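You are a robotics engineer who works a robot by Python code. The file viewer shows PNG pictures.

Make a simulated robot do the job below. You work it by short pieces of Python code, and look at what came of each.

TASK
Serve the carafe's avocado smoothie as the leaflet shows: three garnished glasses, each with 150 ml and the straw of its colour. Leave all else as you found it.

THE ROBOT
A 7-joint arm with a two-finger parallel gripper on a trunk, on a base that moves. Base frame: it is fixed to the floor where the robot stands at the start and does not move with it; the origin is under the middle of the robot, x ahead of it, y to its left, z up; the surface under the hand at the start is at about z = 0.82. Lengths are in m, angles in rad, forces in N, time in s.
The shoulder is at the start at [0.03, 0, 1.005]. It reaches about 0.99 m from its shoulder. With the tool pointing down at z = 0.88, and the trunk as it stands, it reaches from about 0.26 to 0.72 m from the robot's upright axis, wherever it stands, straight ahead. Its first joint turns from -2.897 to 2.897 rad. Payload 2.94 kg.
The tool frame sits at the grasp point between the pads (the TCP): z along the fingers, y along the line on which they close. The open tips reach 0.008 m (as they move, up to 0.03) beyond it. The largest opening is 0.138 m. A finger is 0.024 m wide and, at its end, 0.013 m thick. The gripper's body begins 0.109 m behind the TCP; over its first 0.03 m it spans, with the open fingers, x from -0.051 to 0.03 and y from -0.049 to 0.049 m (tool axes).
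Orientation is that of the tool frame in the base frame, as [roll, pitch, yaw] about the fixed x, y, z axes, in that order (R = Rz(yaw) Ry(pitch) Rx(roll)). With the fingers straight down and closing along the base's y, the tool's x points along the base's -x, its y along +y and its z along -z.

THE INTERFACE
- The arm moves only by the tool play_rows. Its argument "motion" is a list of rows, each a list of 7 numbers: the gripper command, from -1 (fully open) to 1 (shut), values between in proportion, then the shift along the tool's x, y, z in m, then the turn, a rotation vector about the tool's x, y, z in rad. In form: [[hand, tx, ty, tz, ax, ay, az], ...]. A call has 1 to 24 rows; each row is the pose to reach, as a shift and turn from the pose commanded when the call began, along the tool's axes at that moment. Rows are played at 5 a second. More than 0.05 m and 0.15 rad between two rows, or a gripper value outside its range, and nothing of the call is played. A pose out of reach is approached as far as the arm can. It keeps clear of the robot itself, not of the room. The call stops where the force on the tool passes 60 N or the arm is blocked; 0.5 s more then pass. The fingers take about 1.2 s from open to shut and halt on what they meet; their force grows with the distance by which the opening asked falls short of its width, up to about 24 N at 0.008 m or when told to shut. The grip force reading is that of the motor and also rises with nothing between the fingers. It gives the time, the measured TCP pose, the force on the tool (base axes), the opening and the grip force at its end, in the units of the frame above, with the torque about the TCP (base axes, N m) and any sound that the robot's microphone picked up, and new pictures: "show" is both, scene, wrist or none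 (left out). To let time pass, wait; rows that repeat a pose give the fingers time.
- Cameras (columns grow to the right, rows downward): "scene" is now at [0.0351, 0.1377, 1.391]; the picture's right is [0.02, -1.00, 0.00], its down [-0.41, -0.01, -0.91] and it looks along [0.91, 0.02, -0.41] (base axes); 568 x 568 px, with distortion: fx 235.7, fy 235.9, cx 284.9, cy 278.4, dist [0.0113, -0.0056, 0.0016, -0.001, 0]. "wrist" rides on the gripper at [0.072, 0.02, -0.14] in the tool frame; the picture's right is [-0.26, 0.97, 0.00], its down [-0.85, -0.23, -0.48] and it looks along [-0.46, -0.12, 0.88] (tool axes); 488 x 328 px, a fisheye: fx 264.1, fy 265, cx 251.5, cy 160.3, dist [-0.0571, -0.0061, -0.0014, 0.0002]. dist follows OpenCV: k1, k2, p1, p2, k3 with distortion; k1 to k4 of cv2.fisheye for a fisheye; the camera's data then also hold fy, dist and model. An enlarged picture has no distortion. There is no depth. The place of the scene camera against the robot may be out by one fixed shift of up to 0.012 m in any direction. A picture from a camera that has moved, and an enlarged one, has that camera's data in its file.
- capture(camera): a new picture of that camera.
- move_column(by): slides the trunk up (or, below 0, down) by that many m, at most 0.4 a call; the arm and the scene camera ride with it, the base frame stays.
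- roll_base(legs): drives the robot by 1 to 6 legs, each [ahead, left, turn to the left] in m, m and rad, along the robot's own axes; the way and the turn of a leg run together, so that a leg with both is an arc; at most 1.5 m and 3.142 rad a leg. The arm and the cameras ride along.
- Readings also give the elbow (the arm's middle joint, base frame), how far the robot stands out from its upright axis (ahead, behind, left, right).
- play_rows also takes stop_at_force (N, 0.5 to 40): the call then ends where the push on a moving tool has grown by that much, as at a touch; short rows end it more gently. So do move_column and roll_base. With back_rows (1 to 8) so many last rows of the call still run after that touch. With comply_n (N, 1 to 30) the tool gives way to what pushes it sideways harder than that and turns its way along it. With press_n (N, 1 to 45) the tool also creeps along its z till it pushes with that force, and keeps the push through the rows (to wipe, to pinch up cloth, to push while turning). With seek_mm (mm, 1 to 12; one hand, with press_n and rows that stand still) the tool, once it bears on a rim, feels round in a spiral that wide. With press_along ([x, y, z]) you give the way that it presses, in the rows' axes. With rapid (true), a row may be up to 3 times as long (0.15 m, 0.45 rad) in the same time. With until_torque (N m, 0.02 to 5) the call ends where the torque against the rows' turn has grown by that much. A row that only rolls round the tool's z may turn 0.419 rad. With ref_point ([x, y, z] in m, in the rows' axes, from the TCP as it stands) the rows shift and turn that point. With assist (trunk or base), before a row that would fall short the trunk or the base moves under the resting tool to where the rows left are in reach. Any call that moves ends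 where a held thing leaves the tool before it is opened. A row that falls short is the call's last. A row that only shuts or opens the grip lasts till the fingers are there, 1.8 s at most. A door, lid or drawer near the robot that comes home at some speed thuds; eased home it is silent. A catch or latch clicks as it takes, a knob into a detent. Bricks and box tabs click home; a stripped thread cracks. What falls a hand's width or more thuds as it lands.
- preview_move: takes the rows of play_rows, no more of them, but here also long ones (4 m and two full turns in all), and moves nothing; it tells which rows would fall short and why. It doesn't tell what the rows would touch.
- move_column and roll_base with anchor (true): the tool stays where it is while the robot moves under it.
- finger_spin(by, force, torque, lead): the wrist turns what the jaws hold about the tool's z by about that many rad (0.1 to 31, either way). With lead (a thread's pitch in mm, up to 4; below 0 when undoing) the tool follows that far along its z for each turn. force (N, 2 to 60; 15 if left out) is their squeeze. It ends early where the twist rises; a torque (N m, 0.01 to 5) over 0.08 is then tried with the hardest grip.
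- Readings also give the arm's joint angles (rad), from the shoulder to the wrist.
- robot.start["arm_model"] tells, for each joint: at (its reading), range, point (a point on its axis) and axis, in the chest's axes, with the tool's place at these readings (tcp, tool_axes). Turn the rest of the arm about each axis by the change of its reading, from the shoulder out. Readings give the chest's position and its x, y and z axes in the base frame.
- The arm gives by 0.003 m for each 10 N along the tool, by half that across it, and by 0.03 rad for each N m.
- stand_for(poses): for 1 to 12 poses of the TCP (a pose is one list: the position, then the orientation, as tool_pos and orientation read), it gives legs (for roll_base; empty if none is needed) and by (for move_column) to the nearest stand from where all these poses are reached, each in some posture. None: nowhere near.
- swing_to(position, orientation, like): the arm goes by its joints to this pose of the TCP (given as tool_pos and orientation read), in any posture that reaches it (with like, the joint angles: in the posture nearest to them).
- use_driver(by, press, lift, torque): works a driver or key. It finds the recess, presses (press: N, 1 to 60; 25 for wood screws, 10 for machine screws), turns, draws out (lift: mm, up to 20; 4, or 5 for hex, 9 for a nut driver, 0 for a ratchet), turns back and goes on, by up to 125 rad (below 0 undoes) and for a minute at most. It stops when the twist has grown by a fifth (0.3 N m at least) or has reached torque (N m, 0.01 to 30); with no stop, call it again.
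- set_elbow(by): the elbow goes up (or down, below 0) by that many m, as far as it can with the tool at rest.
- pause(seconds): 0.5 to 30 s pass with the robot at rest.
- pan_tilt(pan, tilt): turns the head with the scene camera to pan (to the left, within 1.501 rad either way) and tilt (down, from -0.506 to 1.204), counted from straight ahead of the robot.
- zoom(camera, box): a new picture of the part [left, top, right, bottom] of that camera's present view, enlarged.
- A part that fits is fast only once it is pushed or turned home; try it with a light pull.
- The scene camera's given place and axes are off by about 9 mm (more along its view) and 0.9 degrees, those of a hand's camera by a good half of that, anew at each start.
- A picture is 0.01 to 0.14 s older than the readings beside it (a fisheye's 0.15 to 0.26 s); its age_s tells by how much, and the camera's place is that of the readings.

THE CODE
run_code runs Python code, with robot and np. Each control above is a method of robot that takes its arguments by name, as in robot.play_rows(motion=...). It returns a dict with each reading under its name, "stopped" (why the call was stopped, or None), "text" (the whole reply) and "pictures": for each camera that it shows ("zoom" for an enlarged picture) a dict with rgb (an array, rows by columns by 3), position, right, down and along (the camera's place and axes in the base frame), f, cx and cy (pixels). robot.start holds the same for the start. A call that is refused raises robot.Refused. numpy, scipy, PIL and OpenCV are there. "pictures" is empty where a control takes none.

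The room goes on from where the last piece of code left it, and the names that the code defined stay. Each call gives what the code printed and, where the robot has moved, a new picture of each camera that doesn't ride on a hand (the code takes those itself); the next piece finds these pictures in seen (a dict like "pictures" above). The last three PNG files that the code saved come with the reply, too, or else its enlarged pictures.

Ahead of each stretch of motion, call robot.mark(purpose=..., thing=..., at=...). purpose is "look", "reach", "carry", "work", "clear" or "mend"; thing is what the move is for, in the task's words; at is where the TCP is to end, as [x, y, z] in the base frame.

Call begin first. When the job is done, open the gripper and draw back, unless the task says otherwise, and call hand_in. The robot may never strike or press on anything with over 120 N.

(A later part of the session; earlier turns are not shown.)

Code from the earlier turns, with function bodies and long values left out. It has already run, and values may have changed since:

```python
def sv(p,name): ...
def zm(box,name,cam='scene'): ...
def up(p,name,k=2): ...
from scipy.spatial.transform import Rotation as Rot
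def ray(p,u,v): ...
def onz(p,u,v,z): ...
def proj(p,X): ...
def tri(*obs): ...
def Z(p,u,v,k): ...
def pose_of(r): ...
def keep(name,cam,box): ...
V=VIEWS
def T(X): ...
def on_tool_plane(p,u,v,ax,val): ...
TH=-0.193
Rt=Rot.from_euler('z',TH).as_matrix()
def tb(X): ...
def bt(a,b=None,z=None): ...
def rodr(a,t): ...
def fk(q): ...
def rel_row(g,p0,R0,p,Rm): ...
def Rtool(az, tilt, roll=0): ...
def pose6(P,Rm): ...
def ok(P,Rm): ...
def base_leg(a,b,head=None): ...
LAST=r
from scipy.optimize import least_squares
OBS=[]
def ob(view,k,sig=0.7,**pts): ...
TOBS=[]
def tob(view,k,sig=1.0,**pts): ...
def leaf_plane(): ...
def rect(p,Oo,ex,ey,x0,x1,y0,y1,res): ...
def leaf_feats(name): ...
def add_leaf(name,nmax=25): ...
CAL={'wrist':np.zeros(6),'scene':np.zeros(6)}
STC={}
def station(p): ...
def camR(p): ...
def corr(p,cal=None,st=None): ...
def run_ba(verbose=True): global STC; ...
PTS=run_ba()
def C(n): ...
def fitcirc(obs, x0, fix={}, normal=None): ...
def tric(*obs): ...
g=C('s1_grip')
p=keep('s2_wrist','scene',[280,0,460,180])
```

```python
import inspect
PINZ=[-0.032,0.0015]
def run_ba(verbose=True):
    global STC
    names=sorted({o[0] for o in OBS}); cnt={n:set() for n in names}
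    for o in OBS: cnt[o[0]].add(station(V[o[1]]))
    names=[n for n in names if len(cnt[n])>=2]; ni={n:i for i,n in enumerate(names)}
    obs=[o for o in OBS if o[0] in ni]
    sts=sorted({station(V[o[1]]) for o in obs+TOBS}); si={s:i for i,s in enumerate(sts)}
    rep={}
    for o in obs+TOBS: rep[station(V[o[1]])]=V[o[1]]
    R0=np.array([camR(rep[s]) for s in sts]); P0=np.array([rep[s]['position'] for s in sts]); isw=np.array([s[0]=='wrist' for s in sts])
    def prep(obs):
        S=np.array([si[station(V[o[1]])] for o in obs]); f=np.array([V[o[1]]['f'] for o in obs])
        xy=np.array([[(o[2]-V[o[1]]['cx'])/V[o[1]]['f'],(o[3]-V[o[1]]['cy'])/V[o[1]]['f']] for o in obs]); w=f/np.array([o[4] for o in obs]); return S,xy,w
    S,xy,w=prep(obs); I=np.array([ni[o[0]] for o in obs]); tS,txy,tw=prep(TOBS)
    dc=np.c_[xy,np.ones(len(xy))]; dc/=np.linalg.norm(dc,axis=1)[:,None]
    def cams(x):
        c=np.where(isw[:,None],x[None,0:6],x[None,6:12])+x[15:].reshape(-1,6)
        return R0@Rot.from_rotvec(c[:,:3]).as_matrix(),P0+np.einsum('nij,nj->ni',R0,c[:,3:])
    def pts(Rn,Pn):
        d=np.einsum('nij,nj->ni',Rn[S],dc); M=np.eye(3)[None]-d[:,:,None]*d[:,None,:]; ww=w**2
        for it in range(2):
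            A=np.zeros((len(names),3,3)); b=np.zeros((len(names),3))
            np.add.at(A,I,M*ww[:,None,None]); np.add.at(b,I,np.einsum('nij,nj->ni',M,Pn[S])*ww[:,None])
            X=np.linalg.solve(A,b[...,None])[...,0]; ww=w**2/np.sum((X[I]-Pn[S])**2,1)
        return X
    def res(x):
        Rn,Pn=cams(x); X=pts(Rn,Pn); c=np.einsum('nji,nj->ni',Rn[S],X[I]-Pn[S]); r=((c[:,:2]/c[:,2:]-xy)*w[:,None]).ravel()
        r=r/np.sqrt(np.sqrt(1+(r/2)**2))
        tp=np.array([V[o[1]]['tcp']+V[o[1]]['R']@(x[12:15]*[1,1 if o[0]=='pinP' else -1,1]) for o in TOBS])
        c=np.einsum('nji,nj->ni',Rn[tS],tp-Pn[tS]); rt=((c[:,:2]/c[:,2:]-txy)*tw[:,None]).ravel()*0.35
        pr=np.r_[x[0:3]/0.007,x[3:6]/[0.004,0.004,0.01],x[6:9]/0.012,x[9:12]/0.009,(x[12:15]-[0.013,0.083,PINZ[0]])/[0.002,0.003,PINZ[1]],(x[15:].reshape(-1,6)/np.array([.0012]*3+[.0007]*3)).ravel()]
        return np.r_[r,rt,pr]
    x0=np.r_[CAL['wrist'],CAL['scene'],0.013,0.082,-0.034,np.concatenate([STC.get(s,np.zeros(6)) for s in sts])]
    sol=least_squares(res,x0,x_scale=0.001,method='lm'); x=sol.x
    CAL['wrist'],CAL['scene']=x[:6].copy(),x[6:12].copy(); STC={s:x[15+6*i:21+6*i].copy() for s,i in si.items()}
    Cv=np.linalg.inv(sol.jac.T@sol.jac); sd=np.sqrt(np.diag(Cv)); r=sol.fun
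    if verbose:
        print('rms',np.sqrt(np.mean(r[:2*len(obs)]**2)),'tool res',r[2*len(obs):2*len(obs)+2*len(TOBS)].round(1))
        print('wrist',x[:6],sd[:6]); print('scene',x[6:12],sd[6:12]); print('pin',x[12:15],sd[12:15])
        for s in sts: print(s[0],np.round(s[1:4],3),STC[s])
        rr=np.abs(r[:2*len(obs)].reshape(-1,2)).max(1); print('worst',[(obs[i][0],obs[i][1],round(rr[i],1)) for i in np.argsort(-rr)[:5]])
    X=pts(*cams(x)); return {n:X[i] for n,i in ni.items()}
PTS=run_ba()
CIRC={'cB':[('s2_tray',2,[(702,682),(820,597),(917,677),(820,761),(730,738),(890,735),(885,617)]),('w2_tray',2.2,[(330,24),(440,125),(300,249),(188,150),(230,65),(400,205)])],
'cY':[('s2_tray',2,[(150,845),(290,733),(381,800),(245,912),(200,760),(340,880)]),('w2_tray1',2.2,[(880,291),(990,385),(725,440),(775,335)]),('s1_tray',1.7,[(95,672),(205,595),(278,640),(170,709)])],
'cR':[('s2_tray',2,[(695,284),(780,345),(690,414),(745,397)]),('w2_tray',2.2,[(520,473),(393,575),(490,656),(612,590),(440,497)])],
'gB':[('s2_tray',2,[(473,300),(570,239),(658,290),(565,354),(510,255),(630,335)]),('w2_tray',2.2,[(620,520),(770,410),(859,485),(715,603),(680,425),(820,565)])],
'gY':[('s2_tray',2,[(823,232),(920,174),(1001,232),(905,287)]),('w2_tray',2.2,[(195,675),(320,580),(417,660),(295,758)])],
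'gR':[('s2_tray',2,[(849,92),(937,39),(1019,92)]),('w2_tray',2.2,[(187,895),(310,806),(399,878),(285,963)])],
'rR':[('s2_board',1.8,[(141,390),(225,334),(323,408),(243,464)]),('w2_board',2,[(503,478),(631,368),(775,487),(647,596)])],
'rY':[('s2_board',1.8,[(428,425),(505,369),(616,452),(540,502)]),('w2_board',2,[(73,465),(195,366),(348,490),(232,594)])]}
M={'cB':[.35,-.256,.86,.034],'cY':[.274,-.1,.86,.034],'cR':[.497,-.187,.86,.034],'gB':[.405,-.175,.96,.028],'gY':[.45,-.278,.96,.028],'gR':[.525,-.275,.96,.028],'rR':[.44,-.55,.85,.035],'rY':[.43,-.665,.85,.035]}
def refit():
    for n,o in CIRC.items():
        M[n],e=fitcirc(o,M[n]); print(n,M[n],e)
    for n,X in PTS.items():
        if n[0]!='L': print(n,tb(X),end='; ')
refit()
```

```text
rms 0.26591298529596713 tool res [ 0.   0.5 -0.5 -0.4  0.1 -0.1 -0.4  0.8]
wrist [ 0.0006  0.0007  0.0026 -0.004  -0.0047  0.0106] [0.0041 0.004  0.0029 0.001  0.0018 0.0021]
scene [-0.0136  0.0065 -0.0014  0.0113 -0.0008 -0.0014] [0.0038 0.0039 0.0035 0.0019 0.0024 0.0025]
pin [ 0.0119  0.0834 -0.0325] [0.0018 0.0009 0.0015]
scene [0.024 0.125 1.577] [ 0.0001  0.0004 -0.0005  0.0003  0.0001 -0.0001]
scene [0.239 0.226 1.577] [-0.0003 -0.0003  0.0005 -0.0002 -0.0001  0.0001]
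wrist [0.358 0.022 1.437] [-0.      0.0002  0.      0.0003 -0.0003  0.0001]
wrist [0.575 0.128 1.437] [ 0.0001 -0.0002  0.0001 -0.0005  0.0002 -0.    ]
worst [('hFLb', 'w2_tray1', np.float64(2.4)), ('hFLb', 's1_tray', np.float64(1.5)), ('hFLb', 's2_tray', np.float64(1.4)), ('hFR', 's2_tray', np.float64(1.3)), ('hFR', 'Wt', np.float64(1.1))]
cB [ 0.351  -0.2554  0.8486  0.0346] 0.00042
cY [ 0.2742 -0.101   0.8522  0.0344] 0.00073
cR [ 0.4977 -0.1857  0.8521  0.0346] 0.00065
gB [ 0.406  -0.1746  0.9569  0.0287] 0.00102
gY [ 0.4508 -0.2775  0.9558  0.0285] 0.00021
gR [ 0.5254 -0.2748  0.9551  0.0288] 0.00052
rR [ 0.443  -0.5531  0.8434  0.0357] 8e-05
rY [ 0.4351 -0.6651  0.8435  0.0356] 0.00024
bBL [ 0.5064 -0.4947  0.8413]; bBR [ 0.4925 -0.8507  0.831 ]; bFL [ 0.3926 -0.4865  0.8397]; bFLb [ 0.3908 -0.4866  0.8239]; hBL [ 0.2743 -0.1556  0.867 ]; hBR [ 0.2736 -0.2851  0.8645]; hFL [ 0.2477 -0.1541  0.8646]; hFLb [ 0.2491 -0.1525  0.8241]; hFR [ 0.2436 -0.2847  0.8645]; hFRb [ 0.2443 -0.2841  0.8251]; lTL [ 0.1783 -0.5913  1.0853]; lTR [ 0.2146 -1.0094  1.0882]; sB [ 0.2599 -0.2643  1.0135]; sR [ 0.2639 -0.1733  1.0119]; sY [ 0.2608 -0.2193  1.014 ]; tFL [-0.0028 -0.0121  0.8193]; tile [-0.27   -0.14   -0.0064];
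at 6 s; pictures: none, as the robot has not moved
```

```python
def sd_cyl(P,a,b,z0,z1,r):
    dr=np.hypot(P[:,0]-a,P[:,1]-b)-r; dz=np.maximum(z0-P[:,2],P[:,2]-z1)
    return np.minimum(np.maximum(dr,dz),0)+np.hypot(np.maximum(dr,0),np.maximum(dz,0))
def sd_box(P,c,h,Rm=None):
    Q=P-np.array(c); Q=Q if Rm is None else Q@Rm; d=np.abs(Q)-np.array(h)
    return np.minimum(d.max(1),0)+np.linalg.norm(np.maximum(d,0),axis=1)
def sd_disc(P,c,n,r,h):
    Q=P-np.array(c); t=Q@np.array(n); dr=np.sqrt(np.maximum((Q**2).sum(1)-t**2,0))-r; dz=np.abs(t)-h
    return np.minimum(np.maximum(dr,dz),0)+np.hypot(np.maximum(dr,0),np.maximum(dz,0))
Lp=np.array([tb(X) for n,X in PTS.items() if n[0]=='L']); 
lTL=tb(PTS['lTL']); lTR=tb(PTS['lTR']); ln=np.linalg.svd(Lp-Lp.mean(0))[2][2]; ln*=-np.sign(ln[0])
lex=(lTR-lTL); lex[2]=0; lex/=np.linalg.norm(lex); ley=np.cross(ln,lex); ley*=-np.sign(ley[2]); ley/=np.linalg.norm(ley); ln=np.cross(lex,ley)
print('leaflet',lTL,lTR,ln,ley,'bottom',lTL+ley*0.297, 'base back corner',tb(onz(*Z(C('s2_board'),369,933,1.8),0.823)))
W_={}
def cylo(a,b,z0,z1,r): return lambda P:sd_cyl(P,a,b,z0,z1,r)
def boxo(c,h,Rm=None): return lambda P:sd_box(P,c,h,Rm)
def disco(c,n,r,h): return lambda P:sd_disc(P,c,n,r,h)
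for n in ['cB','cY','cR']: W_[n]=cylo(M[n][0],M[n][1],0.82,0.851,0.0346)
for n in ['gB','gY','gR']: W_[n]=cylo(M[n][0],M[n][1],0.82,0.956,0.0288)
for n in ['sB','sY','sR']: X=tb(PTS[n]); W_[n]=cylo(X[0],X[1],0.82,1.014,0.005)
W_['holder']=boxo([0.26,-0.22,0.843],[0.016,0.066,0.023])
SL={'a1':0.340,'k1':0.380,'a2':0.420,'k2':0.460,'a3':0.500,'k3':0.541}
for n,a in SL.items(): W_[n]=disco([a,-0.098,0.857],[1,0,0],0.0215,0.005)
W_['rail']=boxo([0.44,-0.098,0.84],[0.12,0.0015,0.018])
W_['wallL']=lambda P:-0.011-P[:,1]; W_['wallB']=lambda P:0.626-P[:,0]
W_['table']=boxo([0.31,-0.7,0.80],[0.315,0.69,0.024])
W_['leaf']=boxo((lTL+lTR)/2+ley*0.149,[0.21,0.149,0.003],np.stack([lex,ley,ln],1))
lfa=np.cross([0,0,1],lex); lfa*=np.sign(lfa[0])
W_['leafpost']=boxo((lTL+lTR)/2*[1,1,0]+[0,0,0.93]+lfa*0.0,[0.21,0.02,0.12],np.stack([lex,lfa,[0,0,1]],1))
BYAW=np.arctan2(-(M['rR'][0]-M['rY'][0]),(M['rR'][1]-M['rY'][1])); print('board yaw',np.degrees(BYAW))
W_['board']=boxo([M['rY'][0],M['rY'][1],0.83],[0.057,0.18,0.011],Rot.from_euler('z',BYAW).as_matrix())
W_['teal']=boxo([0.10,-0.34,0.835],[0.1,0.115,0.015])
def boxpts(lo,hi,step=0.008):
    g=[np.linspace(l,h,max(2,int(np.ceil((h-l)/step))+1)) for l,h in zip(lo,hi)]
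    G=np.stack(np.meshgrid(*g,indexing='ij'),-1).reshape(-1,3)
    m=np.zeros(len(G),bool)
    for i in range(3): m|=np.isclose(G[:,i],lo[i])|np.isclose(G[:,i],hi[i])
    return G[m]
LINK=0.066; PIV=(0.037,-0.1185)
def adv(w):  # forward travel of the tips against the open hand
    return np.sqrt(LINK**2-(w/2+0.0145-PIV[0])**2)-np.sqrt(LINK**2-(0.069+0.0145-PIV[0])**2)
def tipz(w): return 0.008+adv(w)
BODY=np.r_[boxpts([-0.051,-0.049,-0.175],[0.03,0.049,-0.116]),boxpts([-0.03,-0.03,-0.116],[0.02,0.03,-0.109]),boxpts([0.058,0.003,-0.172],[0.1,0.038,-0.132])]
_gc={}
def grip_pts(w):
    k=round(w,3)
    if k in _gc: return _gc[k]
    d=adv(w); out=[]; rad=[]
    F=np.r_[boxpts([-0.012,w/2,-0.065+d],[0.012,w/2+0.013,0.008+d],0.006),boxpts([-0.013,w/2+0.007,-0.040+d],[0.013,w/2+0.022,-0.025+d],0.007),boxpts([-0.013,w/2+0.005,-0.081+d],[0.013,w/2+0.024,-0.04+d],0.007)]
    A=np.array([w/2+0.0145,-0.072+d]); B=np.array(PIV); e=(B-A)/np.linalg.norm(B-A); nn=np.array([e[1],-e[0]]); nn*=np.sign(nn[0])
    Lk=np.array([[x,*(A+(B-A)*t+nn*s)] for x in(-0.012,0,0.012) for t in np.linspace(0,1,10) for s in(-0.012,0.008)])
    F=np.r_[F,Lk]; P=np.r_[F,F*[1,-1,1]]
    _gc[k]=P; return P
SH=np.array([-0.275,-0.517,1.222])  # robot axis (table frame) and shoulder height
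def set_sh():
    global SH
    SH=tb(LAST['chest position'])
set_sh()
def shoulder(sh=None):
    sh=SH if sh is None else sh; h=LAST['robot x, y, heading'][2]-TH
    return sh+0.03*np.array([np.cos(h),np.sin(h),0])
def arm_pts(P,Rm,sh=None):
    S=shoulder(sh); Wr=P-0.272*Rm[:,2]; d=np.linalg.norm(Wr-S); L1,L2=0.3616,0.3517
    e=(Wr-S)/d; dd=min(d,L1+L2-1e-4); x=(dd*dd+L1*L1-L2*L2)/(2*dd); h=np.sqrt(max(L1*L1-x*x,0)); upv=np.array([0,0,1.])-e*e[2]; upv/=np.linalg.norm(upv); E=S+e*x+upv*h
    pts=[P-Rm[:,2]*s for s in(0.2,0.22,0.24)]+[Wr+(E-Wr)*t for t in np.linspace(0,1,18)]+[E+(S-E)*t for t in np.linspace(0,1,8)]
    rad=[0.036,0.04,0.042]+[0.055]+list(np.linspace(0.047,0.056,17))+[0.065]*8
    return np.array(pts),np.array(rad),d
def clear(P,Rm,w,skip=(),sh=None,extra=None,full=False,skipf=()):
    P=np.array(P,float); F=grip_pts(w)@Rm.T+P; Bd=BODY@Rm.T+P; A,rad,d=arm_pts(P,Rm,sh); out=[]
    for n,f in W_.items():
        if n in skip: continue
        if n not in skipf: out.append((float(f(F).min()),n,'finger'))
        out.append((float(f(Bd).min()),n,'body')); out.append((float((f(A)-rad).min()),n,'arm'))
        if extra is not None and n not in skipf: out.append((float(f(extra@Rm.T+P).min()),n,'held'))
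    out.sort()
    return [(round(a,4),b,c) for a,b,c in out[:(6 if full else 3)]],round(float(d),4)
rad=np.radians
def RT(az,tilt,roll=0): return Rtool(rad(az),rad(tilt),rad(roll))   # in the table frame, degrees
def coaster_pose(n,az,tilt,roll,depth=0.014,off=0,w=0.069):
    Rm=RT(az,tilt,roll); tip=np.array([M[n][0],M[n][1],0.851-depth])+off*np.array([np.cos(rad(az)),np.sin(rad(az)),0])
    return tip-Rm[:,2]*tipz(w),Rm
print([round(tipz(w),4) for w in (0,0.01,0.02,0.045,0.057,0.069,0.08,0.1,0.138)])
SH2=SH.copy(); 
for n in ['cB','cY','cR']:
    res=[]
    for az in range(-90,181,10):
        for tilt in [0,5,10,14,17,20,23,26,30]:
            for roll in [0,180]:
                P,Rm=coaster_pose(n,az,tilt,roll,depth=0.012)
                if arm_pts(P,Rm,SH*[1,1,0]+[0,0,1.15])[2]>0.708: continue
                c,d=clear(P,Rm,0.079,skip=(n,'table'),sh=SH*[1,1,0]+[0,0,1.15]); res.append((c[0][0],az,tilt,roll,d,c))
    res.sort(reverse=True); print(n)
    for x in res[:7]: print('  ',x)
```

```text
leaflet [ 0.1783 -0.5913  1.0853] [ 0.2146 -1.0094  1.0882] [ 0.8619  0.075  -0.5015] [-0.4997 -0.0435 -0.8651] bottom [ 0.0299 -0.6042  0.8284] base back corner [ 0.218  -0.5874  0.823 ]
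board yaw -4.0678819733996425
[np.float64(0.0232), np.float64(0.0248), np.float64(0.026), np.float64(0.0272), np.float64(0.0269), np.float64(0.0261), np.float64(0.0248), np.float64(0.0212), np.float64(0.008)]
cB
   (0.0266, 10, 0, 180, 0.6488, [(0.0266, 'sY', 'body'), (0.0268, 'gB', 'finger'), (0.0291, 'gB', 'body')])
   (0.0238, 30, 0, 180, 0.6488, [(0.0238, 'sY', 'body'), (0.0275, 'sB', 'body'), (0.0326, 'gY', 'body')])
   (0.0216, 20, 0, 180, 0.6488, [(0.0216, 'sY', 'body'), (0.0328, 'sB', 'body'), (0.0328, 'gB', 'body')])
   (0.0197, 40, 0, 180, 0.6488, [(0.0197, 'sB', 'body'), (0.0235, 'gY', 'finger'), (0.0265, 'holder', 'finger')])
   (0.0189, 0, 5, 180, 0.625, [(0.0189, 'sY', 'body'), (0.0198, 'sB', 'body'), (0.0202, 'gB', 'finger')])
   (0.0183, 50, 5, 0, 0.6257, [(0.0183, 'gY', 'finger'), (0.0186, 'holder', 'finger'), (0.02, 'sB', 'body')])
   (0.0166, 180, 0, 0, 0.6488, [(0.0166, 'gB', 'finger'), (0.0276, 'gB', 'body'), (0.0343, 'sY', 'body')])
cY
   (0.0194, 40, 0, 0, 0.6617, [(0.0194, 'sR', 'body'), (0.0197, 'wallL', 'body'), (0.0208, 'holder', 'finger')])
   (0.0142, 50, 0, 0, 0.6617, [(0.0142, 'a1', 'finger'), (0.0193, 'rail', 'finger'), (0.0194, 'wallL', 'body')])
   (0.0123, 30, 0, 0, 0.6617, [(0.0123, 'sR', 'body'), (0.013, 'holder', 'finger'), (0.022, 'wallL', 'body')])
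   (0.0118, 50, 5, 0, 0.6363, [(0.0118, 'sR', 'body'), (0.0154, 'a1', 'finger'), (0.0195, 'rail', 'finger')])
   (0.0103, 130, 0, 0, 0.6617, [(0.0103, 'holder', 'finger'), (0.011, 'a1', 'finger'), (0.0138, 'sR', 'body')])
   (0.0103, -50, 0, 180, 0.6617, [(0.0103, 'holder', 'finger'), (0.011, 'a1', 'finger'), (0.0138, 'sR', 'body')])
   (0.0092, 60, 5, 0, 0.6377, [(0.0092, 'a1', 'finger'), (0.0124, 'rail', 'finger'), (0.0173, 'sR', 'body')])
cR
   (-0.0006, 0, 23, 0, 0.7067, [(-0.0006, 'gY', 'finger'), (-0.0005, 'gB', 'body'), (0.0041, 'gB', 'finger')])
   (-0.0044, 0, 26, 0, 0.6945, [(-0.0044, 'gB', 'body'), (-0.0015, 'gB', 'finger'), (-0.0005, 'gY', 'finger')])
   (-0.0044, -10, 26, 0, 0.7071, [(-0.0044, 'gB', 'body'), (0.0029, 'gB', 'finger'), (0.0062, 'gY', 'finger')])
   (-0.0049, 10, 23, 0, 0.6992, [(-0.0049, 'gY', 'finger'), (-0.0012, 'gB', 'finger'), (-0.0005, 'gB', 'body')])
   (-0.005, 20, 23, 0, 0.6957, [(-0.005, 'gB', 'finger'), (-0.0038, 'gY', 'finger'), (-0.0005, 'gB', 'body')])
   (-0.0062, 20, 23, 180, 0.6957, [(-0.0062, 'gB', 'body'), (-0.005, 'gB', 'finger'), (-0.0038, 'gY', 'finger')])
   (-0.0062, 10, 23, 180, 0.6992, [(-0.0062, 'gB', 'body'), (-0.0049, 'gY', 'finger'), (-0.0012, 'gB', 'finger')])
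at 6 s; pictures: none, as the robot has not moved
```

```python
print('shelves',tric(('Z2',1.7,251,383),('w1_bin',2,306,838)),tric(('Z2',1.7,363,598),('w1_bin',2,97,787)))
print('leg',tb(onz(*Z(C('w1_bin'),70,778,2),0.0)),tb(onz(*Z(C('Z2'),380,631,1.7),0.0)),tb(onz(*Z(C('Wf'),145,680,2),0.0)), 'divider',tric(('Z2',1.7,849,648),('Wf',2,818,637)))
print('pedal',[tb(onz(*Z(C('s1_bin'),u,v,1.7),0.03)) for u,v in [(875,830),(935,834),(947,860)]],[tb(onz(*Z(C('s1_bin'),u,v,1.7),0.0)) for u,v in [(693,580),(750,612),(800,665),(835,740)]])
print(SH)
for base in [SH[:2],np.array([-0.262,-0.503])]:
    sh=np.r_[base,1.13]; res=[]
    for az in range(-10,60,5):
        for tilt in np.arange(14,27,1):
            for off in [-0.006,0,0.006]:
                P,Rm=coaster_pose('cR',az,tilt,0,depth=0.009,off=off)
                if not 0.700<arm_pts(P,Rm,sh)[2]<0.709: continue
                c,d=clear(P,Rm,0.076,skip=('cR','table'),sh=sh); res.append((c[0][0],az,tilt,off,d,c))
    res.sort(reverse=True); print(base)
    for x in res[:4]: print('  ',x)
    res=[]
    for ph in range(-60,121,15):   # direction from the pinch point to the coaster's middle
        e=np.array([np.cos(rad(ph)),np.sin(rad(ph)),0]); pin=np.array([M['cR'][0],M['cR'][1],0.851-0.011])-0.0328*e
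        for az in [5,15,25,35,45]:
            for tilt in np.arange(10,27,1):
                z=RT(az,tilt)[:,2]
                for sg in (1,-1):
                    y=sg*(e-z*(e@z)); y/=np.linalg.norm(y); Rm=np.stack([np.cross(y,z),y,z],1); P=pin-z*tipz(0.004)
                    if not 0.702<arm_pts(P,Rm,sh)[2]<0.709: continue
                    c,d=clear(P,Rm,0.016,skip=('cR','table'),sh=sh); res.append((c[0][0],ph,az,tilt,sg,d,c))
    res.sort(reverse=True)
    for x in res[:6]: print('  wall',x)
```

```text
shelves (array([ 0.0313, -0.0541,  0.5549]), [0.0005, 0.0005]) (array([ 0.032 , -0.052 ,  0.0876]), [0.0006, 0.0006])
leg [ 0.0284 -0.0546  0.    ] [ 0.0292 -0.0547  0.    ] [ 0.0285 -1.3324  0.    ] divider (array([ 0.0277, -0.5815,  0.0996]), [0.0001, 0.0001])
pedal [array([-0.5083, -0.2768,  0.03  ]), array([-0.5068, -0.3085,  0.03  ]), array([-0.5147, -0.3171,  0.03  ])] [array([-0.4286, -0.1408,  0.    ]), array([-0.4378, -0.1775,  0.    ]), array([-0.4549, -0.2123,  0.    ]), array([-0.4801, -0.2404,  0.    ])]
[-0.2747 -0.5168  1.2224]
[-0.2747 -0.5168]
   (0.0027, 15, np.int64(22), 0.006, 0.7067, [(0.0027, 'gR', 'finger'), (0.0027, 'gY', 'finger'), (0.0037, 'gB', 'body')])
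   (0.0025, -5, np.int64(23), -0.006, 0.706, [(0.0025, 'gB', 'body'), (0.0047, 'gY', 'finger'), (0.0067, 'gB', 'finger')])
   (0.0021, 20, np.int64(22), 0.006, 0.7056, [(0.0021, 'gY', 'finger'), (0.0024, 'gR', 'finger'), (0.0026, 'gB', 'finger')])
   (0.0017, 15, np.int64(23), 0.006, 0.702, [(0.0017, 'gY', 'finger'), (0.0025, 'gB', 'finger'), (0.0025, 'gB', 'body')])
  wall (0.0076, 30, 35, np.int64(14), -1, 0.7083, [(0.0076, 'gY', 'body'), (0.0085, 'gB', 'body'), (0.0126, 'gY', 'finger')])
  wall (0.0071, 30, 35, np.int64(15), -1, 0.7035, [(0.0071, 'gY', 'body'), (0.008, 'gB', 'body'), (0.0124, 'gY', 'finger')])
  wall (0.0066, 45, 5, np.int64(16), 1, 0.7032, [(0.0066, 'gY', 'finger'), (0.0072, 'gB', 'body'), (0.0104, 'gY', 'body')])
  wall (0.0066, 45, 5, np.int64(15), 1, 0.7079, [(0.0066, 'gY', 'finger'), (0.0084, 'gB', 'body'), (0.0108, 'gY', 'body')])
  wall (0.0065, 30, 15, np.int64(14), 1, 0.7076, [(0.0065, 'gB', 'body'), (0.0079, 'gB', 'finger'), (0.0098, 'gY', 'body')])
  wall (0.0064, 30, 25, np.int64(14), 1, 0.7068, [(0.0064, 'gY', 'body'), (0.0096, 'gB', 'body'), (0.0119, 'gB', 'finger')])
[-0.262 -0.503]
   (0.0061, -10, np.int64(20), -0.006, 0.7058, [(0.0061, 'gB', 'body'), (0.0077, 'gY', 'finger'), (0.01, 'a3', 'finger')])
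   (0.0049, -10, np.int64(21), 0, 0.7068, [(0.0049, 'gB', 'body'), (0.0077, 'gY', 'finger'), (0.0091, 'a3', 'finger')])
   (0.0049, -10, np.int64(21), -0.006, 0.702, [(0.0049, 'gB', 'body'), (0.0077, 'gY', 'finger'), (0.009, 'gB', 'finger')])
   (0.0047, -5, np.int64(21), 0.006, 0.7065, [(0.0047, 'gY', 'finger'), (0.0055, 'gB', 'body'), (0.0099, 'a3', 'finger')])
  wall (0.0095, 30, 35, np.int64(11), -1, 0.7062, [(0.0095, 'gB', 'body'), (0.0099, 'gY', 'body'), (0.0133, 'gY', 'finger')])
  wall (0.0093, 30, 25, np.int64(11), 1, 0.7048, [(0.0093, 'gY', 'body'), (0.0111, 'gB', 'body'), (0.0123, 'gB', 'finger')])
  wall (0.0085, 30, 15, np.int64(11), 1, 0.7053, [(0.0085, 'gB', 'body'), (0.0089, 'gB', 'finger'), (0.011, 'gY', 'body')])
  wall (0.0082, 30, 35, np.int64(11), 1, 0.7062, [(0.0082, 'gY', 'body'), (0.0133, 'gY', 'finger'), (0.0141, 'gB', 'body')])
  wall (0.0082, 30, 25, np.int64(11), -1, 0.7048, [(0.0082, 'gB', 'body'), (0.0123, 'gB', 'finger'), (0.013, 'gY', 'body')])
  wall (0.0074, 30, 15, np.int64(11), -1, 0.7053, [(0.0074, 'gB', 'body'), (0.0089, 'gB', 'finger'), (0.0164, 'gY', 'body')])
at 6 s; pictures: none, as the robot has not moved
```

```python
from scipy.spatial.transform import Slerp
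def cur():
    p,Rm=pose_of(LAST); return tb(p),Rt.T@Rm
GW=[0.138]
def gcmd(w): return float(np.clip(1-2*w/0.138,-1,1))
def dense(wps,blend=0.04,n=40):
    # wps: (P,R,w) in the table frame, the first being the present pose; corners are rounded
    P=np.array([w[0] for w in wps],float); Rs=Rot.from_matrix(np.array([w[1] for w in wps])); Wd=np.array([w[2] for w in wps],float)
    L=np.array([max(np.linalg.norm(P[i+1]-P[i]),(Rs[i].inv()*Rs[i+1]).magnitude()/3,1e-4) for i in range(len(P)-1)])
    s=np.r_[0,np.cumsum(L)]; ss=np.linspace(0,s[-1],max(60,int(s[-1]/0.002))); sl=Slerp(s,Rs)
    def at(t): return np.array([np.interp(t,s,P[:,k]) for k in range(3)]),sl(np.clip(t,0,s[-1]))
    oP=[];oR=[]
    for t in ss:
        p,r=at(t)
        for i in range(1,len(P)-1):
            b=min(blend,L[i-1]*0.5,L[i]*0.5)
            if abs(t-s[i])<b:
                u=(t-s[i]+b)/(2*b); pa,ra=at(s[i]-b); pb,rb=at(s[i]+b)
                p=(1-u)**2*pa+2*u*(1-u)*P[i]+u*u*pb
                r=Rs[i]*Rot.from_rotvec((1-u)**2*(Rs[i].inv()*ra).as_rotvec()+u*u*(Rs[i].inv()*rb).as_rotvec())
        oP.append(p); oR.append(r.as_matrix())
    return np.array(oP),np.array(oR),np.interp(ss,s,Wd)
def plan(wps,v=0.045,wv=0.135,blend=0.04,acc=0.3,endacc=None,start=None):
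    P0,R0=cur() if start is None else start[:2]; w0=GW[0] if start is None else start[2]
    full=[(P0,R0,w0)]
    for x in wps: full.append((np.array(x[0],float),x[1] if x[1] is not None else full[-1][1],x[2] if len(x)>2 and x[2] is not None else full[-1][2]))
    P,Rm,Wd=dense(full,blend); Rr=Rot.from_matrix(Rm)
    ds=np.maximum(np.linalg.norm(np.diff(P,axis=0),axis=1)/v,(Rr[:-1].inv()*Rr[1:]).magnitude()/wv)+1e-9; s=np.r_[0,np.cumsum(ds)]
    ea=acc if endacc is None else endacc
    sm=(s[1:]+s[:-1])/2; sp=np.minimum(1,np.minimum(np.sqrt(2*acc*sm),np.sqrt(2*ea*(s[-1]-sm)))); t=np.r_[0,np.cumsum(ds/sp)]
    N=max(1,int(np.ceil(t[-1]))); ts=np.linspace(0,t[-1],N+1)[1:]; sl=Slerp(t,Rr)
    return [(np.array([np.interp(x,t,P[:,k]) for k in range(3)]),sl(min(x,t[-1])).as_matrix(),float(np.interp(x,t,Wd))) for x in ts]
def check(path,skip=(),extra=None,wid=None,skipf=(),sh=None):
    best={}; dm=0
    for i,(P,Rm,w) in enumerate(path):
        c,d=clear(P,Rm,wid if wid is not None else w,skip=skip,extra=extra,skipf=skipf,sh=sh); dm=max(dm,d)
        for a,n,k in c:
            if (n,k) not in best or a<best[(n,k)][0]: best[(n,k)]=(a,i)
    o=sorted((v[0],k[0],k[1],v[1]) for k,v in best.items())[:5]
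    print(len(path),'rows; reach',dm,'clear',o); return o[0][0]
def rows_of(path,base=None):
    P0,R0=cur() if base is None else base[:2]
    return [rel_row(gcmd(w),P0,R0,P,Rm) for P,Rm,w in path]
def brief(r):
    P,Rm=cur(); print('t',r['clock'],'tcp',P,'w',r['width'],'gf',r['gripper_force'],'F',r['contact_force'],'T',r['wrist_torque'],'stopped',r['stopped'],'q',r['joint angles'],'elbow',tb(r['elbow']),'sh z',r['chest position'][2])
    ex=[l for l in r['text'].split('\n') if l.split(':')[0] not in ('clock','tool_pos','orientation','contact_force','wrist_torque','width','gripper_force','joint angles','elbow','trunk travel left (down, up)','robot x, y, heading','stands out','chest position','chest axes','head pan, tilt')]
    if ex: print('  |',' / '.join(ex))
def play(path,quiet=False,**kw):
    global LAST
    nch=int(np.ceil(len(path)/24)); sz=int(np.ceil(len(path)/nch))
    for i in range(0,len(path),sz):
        ch=path[i:i+sz]; r=robot.play_rows(motion=rows_of(ch),**kw); LAST=r; GW[0]=ch[-1][2]; set_sh()
        if r['stopped']: break
    if not quiet or r['stopped']:
        brief(r); P,Rm=cur(); print('   err',P-path[-1][0],Rot.from_matrix(Rm@path[-1][1].T).as_rotvec())
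    return r
def prev(path): print(robot.preview_move(motion=rows_of(path[:24]))['text'])
def mark(purpose,thing,P): robot.mark(purpose=purpose,thing=thing,at=[round(float(x),4) for x in bt(P)])
for az,tl in [(45,8),(50,8),(55,8),(60,8),(50,7)]:
    P,Rm=coaster_pose('cB',az,tl,0,depth=0.014); print(az,tl,clear(P,Rm,0.083,skip=('cB','table')))
Pg,Rg=coaster_pose('cB',50,8,0,depth=0.014)
pre=Pg+[0,-0.01,0.16]
path=plan([(pre,Rg,0.085)]); check(path); prev(path)
check(plan([(Pg,Rg,0.085)],start=(pre,Rg,0.085),v=0.01),skip=('cB',))
```

```text
45 8 ([(0.0131, 'sB', 'body'), (0.018, 'holder', 'finger'), (0.022, 'sY', 'finger')], 0.617)
50 8 ([(0.0134, 'sB', 'body'), (0.0154, 'holder', 'finger'), (0.0188, 'gY', 'finger')], 0.6185)
55 8 ([(0.0133, 'holder', 'finger'), (0.015, 'gY', 'finger'), (0.0161, 'sB', 'body')], 0.6204)
60 8 ([(0.0116, 'gY', 'finger'), (0.0117, 'holder', 'finger'), (0.0205, 'sB', 'body')], 0.6225)
50 7 ([(0.0154, 'sB', 'body'), (0.0158, 'holder', 'finger'), (0.0183, 'gY', 'finger')], 0.6229)
12 rows; reach 0.6123 clear [(0.0259, 'sB', 'finger', 9), (0.0327, 'sY', 'finger', 9), (0.0503, 'gY', 'finger', 11), (0.0636, 'sR', 'finger', 9), (0.1844, 'leaf', 'finger', 3)]
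every row is in reach
19 rows; reach 0.6185 clear [(0.0133, 'table', 'finger', 18), (0.0134, 'sB', 'body', 18), (0.0147, 'holder', 'finger', 18), (0.0185, 'gY', 'finger', 16), (0.0218, 'sY', 'finger', 15)]
at 6 s; pictures: scene
```

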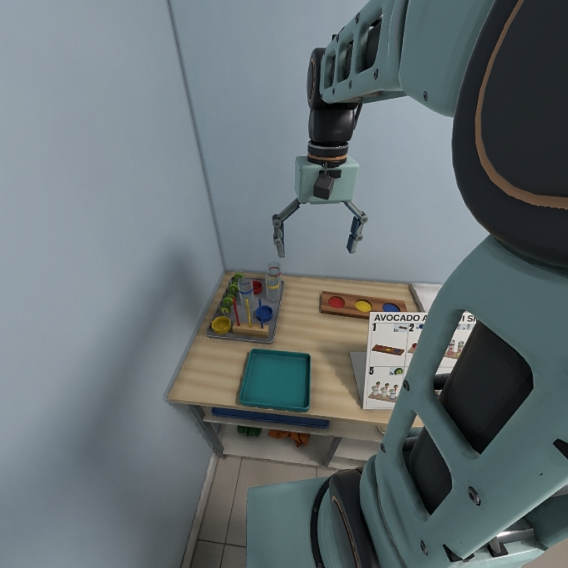

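```python
Pg,Rg=coaster_pose('cB',50,7,0,depth=0.014)
pre=Pg+[0,-0.008,0.20]
path=plan([(pre+[-0.015,-0.025,0.07],Rg,0.085),(pre,Rg,0.085)]); check(path)
mark('reach','blue coaster',Pg)
r=play(path)
def wv(name,k=2.2):
    p=dict(robot.capture(camera='wrist')['pictures']['wrist']); p['cam']='wrist'; p['tcp'],p['R']=pose_of(LAST); V[name]=p; return p
def look(name,cam,X,size=90):
    # enlarged view about a table-frame point
    base=dict(robot.capture(camera=cam)['pictures'][cam]); base['cam']=cam
    u,v=proj(corr(base),bt(X))[0]; Wd,H=(488,328) if cam=='wrist' else (568,568)
    u=np.clip(u,size/2,Wd-size/2); v=np.clip(v,size/2,H-size/2)
    return keep(name,cam,[u-size/2,v-size/2,u+size/2,v+size/2])
up(wv('w3'),'a.png',2.3)
up(look('w3_cB','wrist',M['cB'][:3],100),'b.png',2)
up(look('s3_grip','scene',cur()[0]+[0,0,0.0],95),'c.png',1.8)
```

```text
11 rows; reach 0.6234 clear [(0.0453, 'sY', 'finger', 10), (0.0499, 'sB', 'finger', 10), (0.0694, 'sR', 'finger', 10), (0.1996, 'leaf', 'finger', 2), (0.2273, 'leafpost', 'finger', 2)]
t 9.2 tcp [ 0.3496 -0.266   1.0657] w 0.0849 gf 0.1 F [0.2, 0.0, 0.2] T [0.01, -0.02, 0.01] stopped None q [-0.131, 0.792, 0.054, 1.21, 0.023, 1.031, -0.51] elbow [ 0.0183 -0.4155  1.4514] sh z 1.2224
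  | joints allow a turn about the tool's z of: [4.014, -2.967]
   err [ 0.0006 -0.0001  0.0028] [-0.001  -0.0025 -0.0064]
at 9 s; pictures: scene, a.png, b.png, c.png
```

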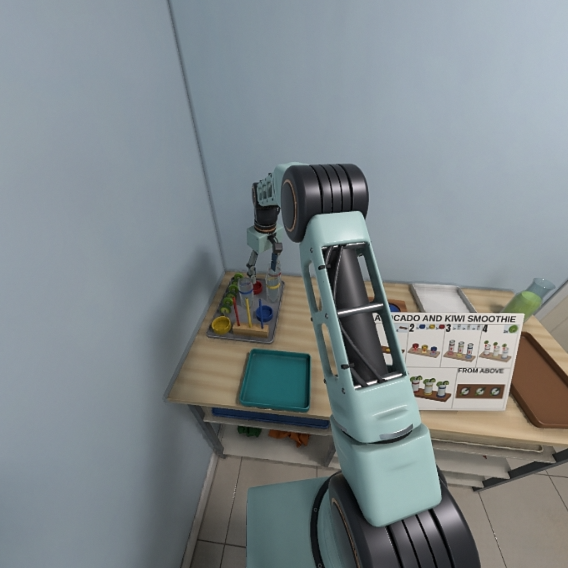

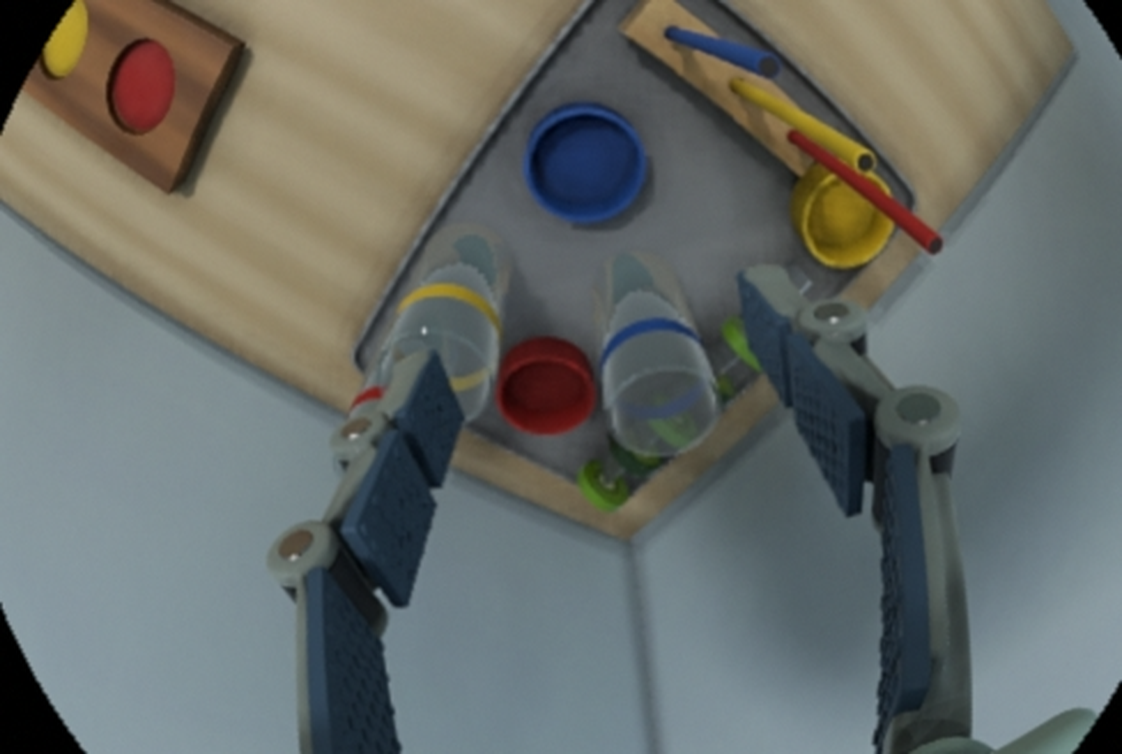

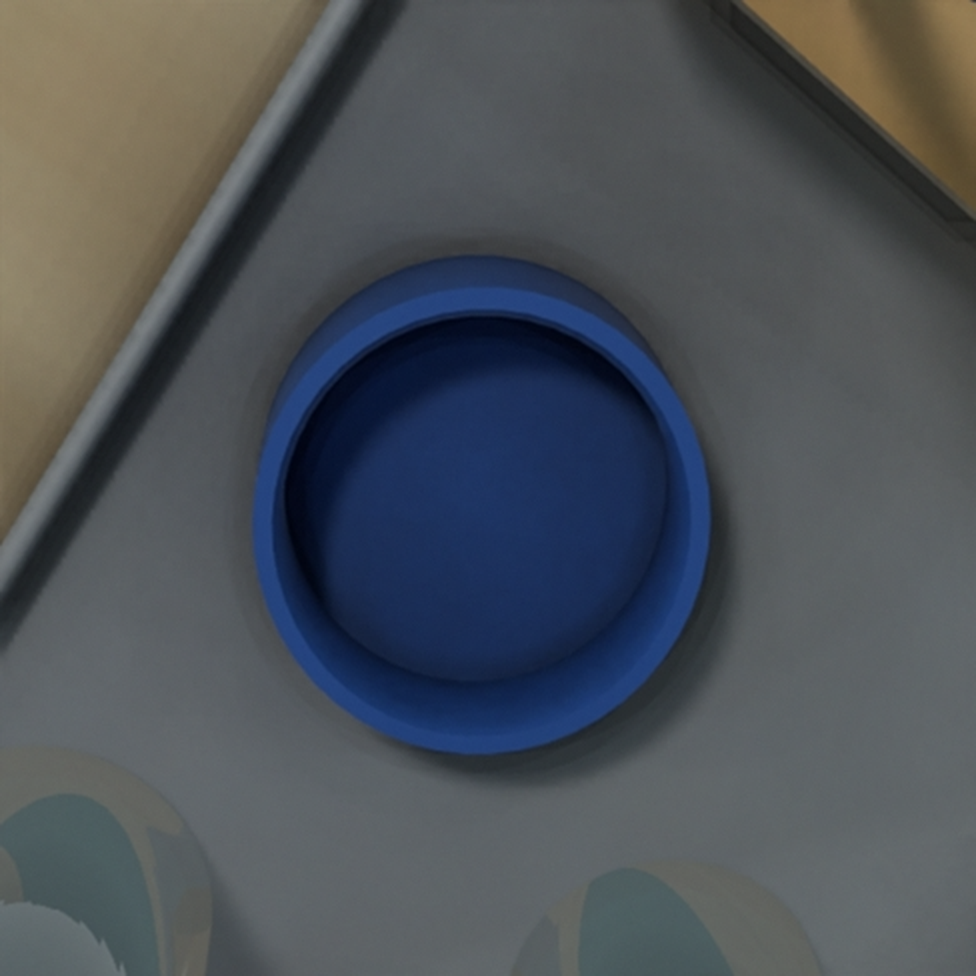

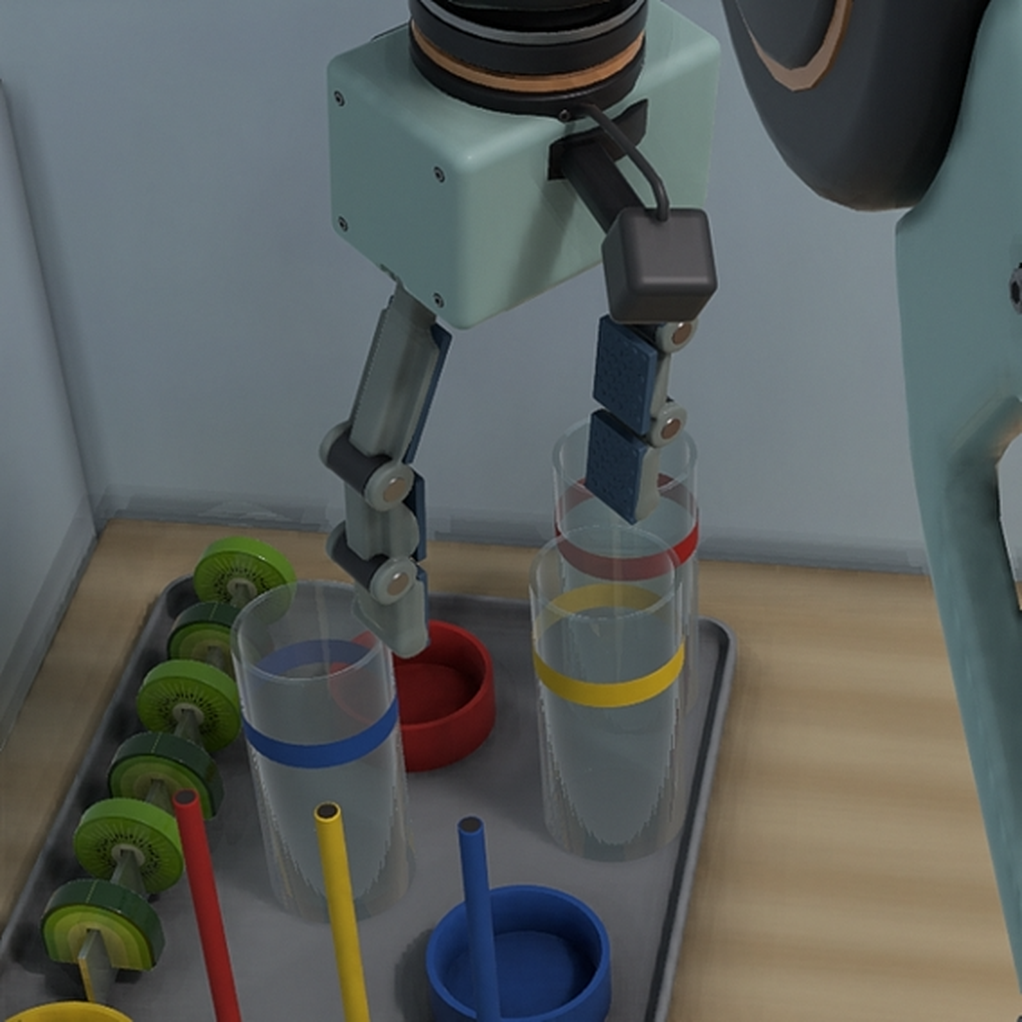

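```python
up(keep('w3_straw','wrist',[262,0,412,130]),'a.png',2.2)
up(keep('w3_board','wrist',[15,0,125,100]),'b.png',2)
up(keep('w3_far','wrist',[205,135,325,255]),'c.png',2.2)
keep('w3_fP','wrist',[315,100,425,210]); keep('w3_fM','wrist',[110,145,220,260]); keep('s3_car','scene',[480,265,568,353]); keep('s3_leaf','scene',[410,300,530,420]);
```

```text
at 9 s; pictures: a.png, b.png, c.png
```

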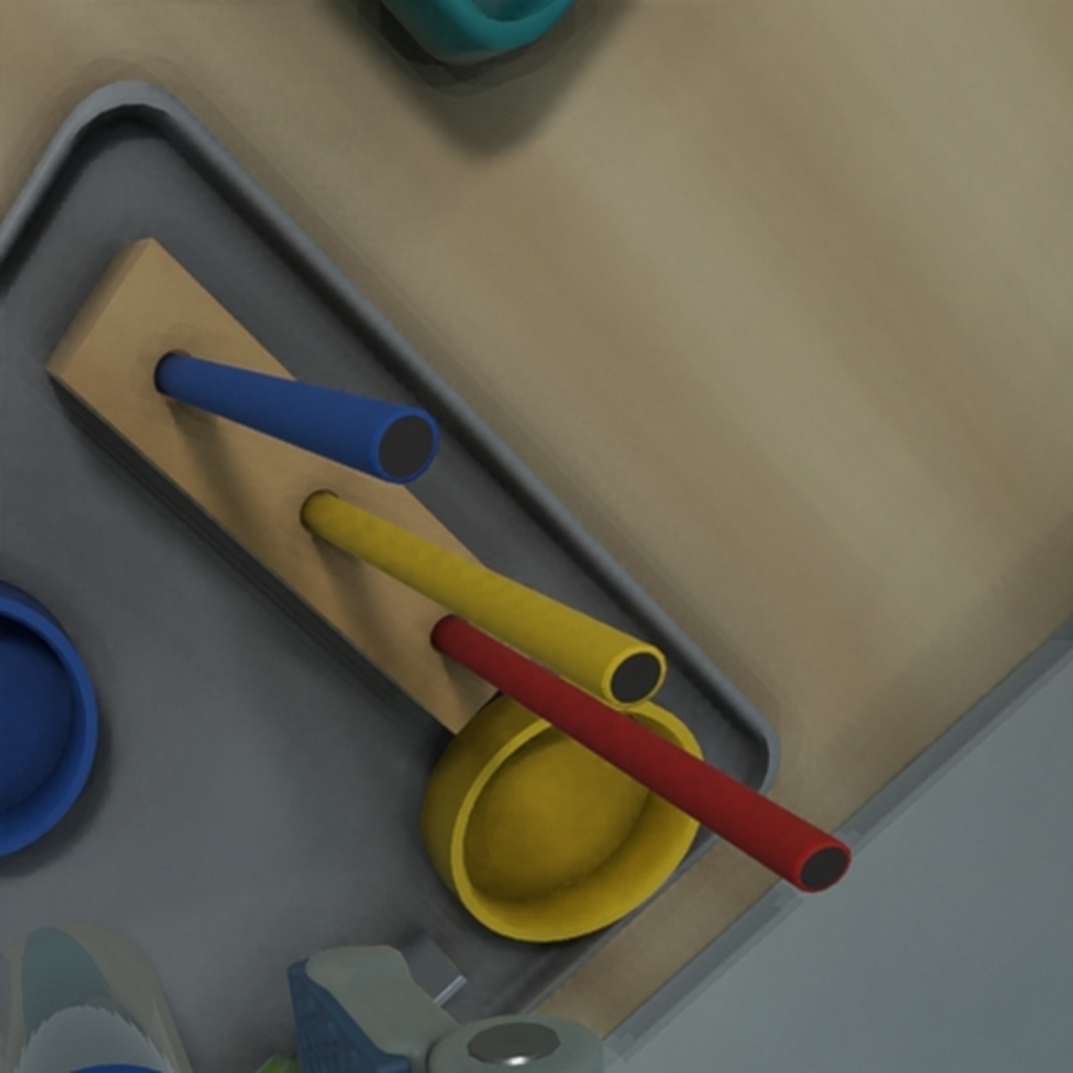

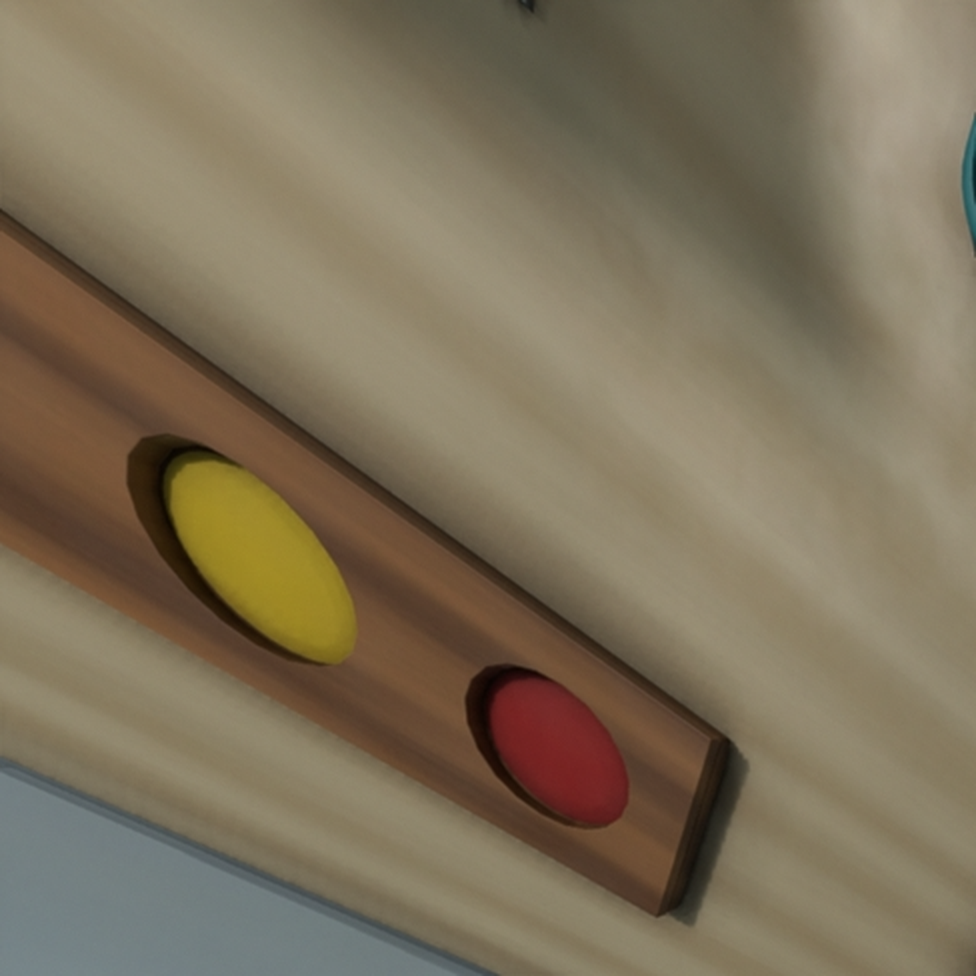

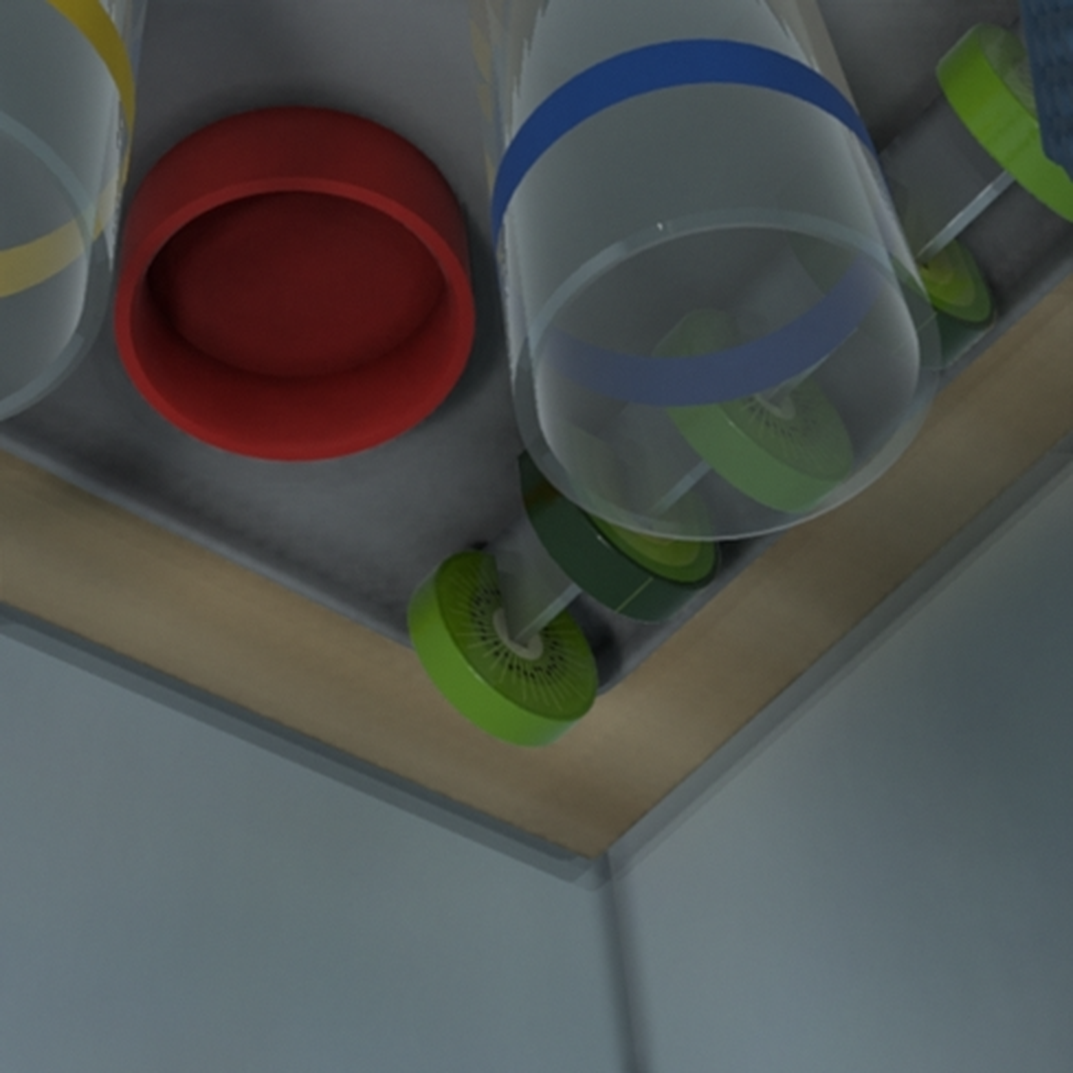

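```python
up(V['w3_fP'],'a.png',2); up(V['w3_fM'],'b.png',2); up(V['s3_car'],'c.png',1.8)
```

```text
at 9 s; pictures: a.png, b.png, c.png
```

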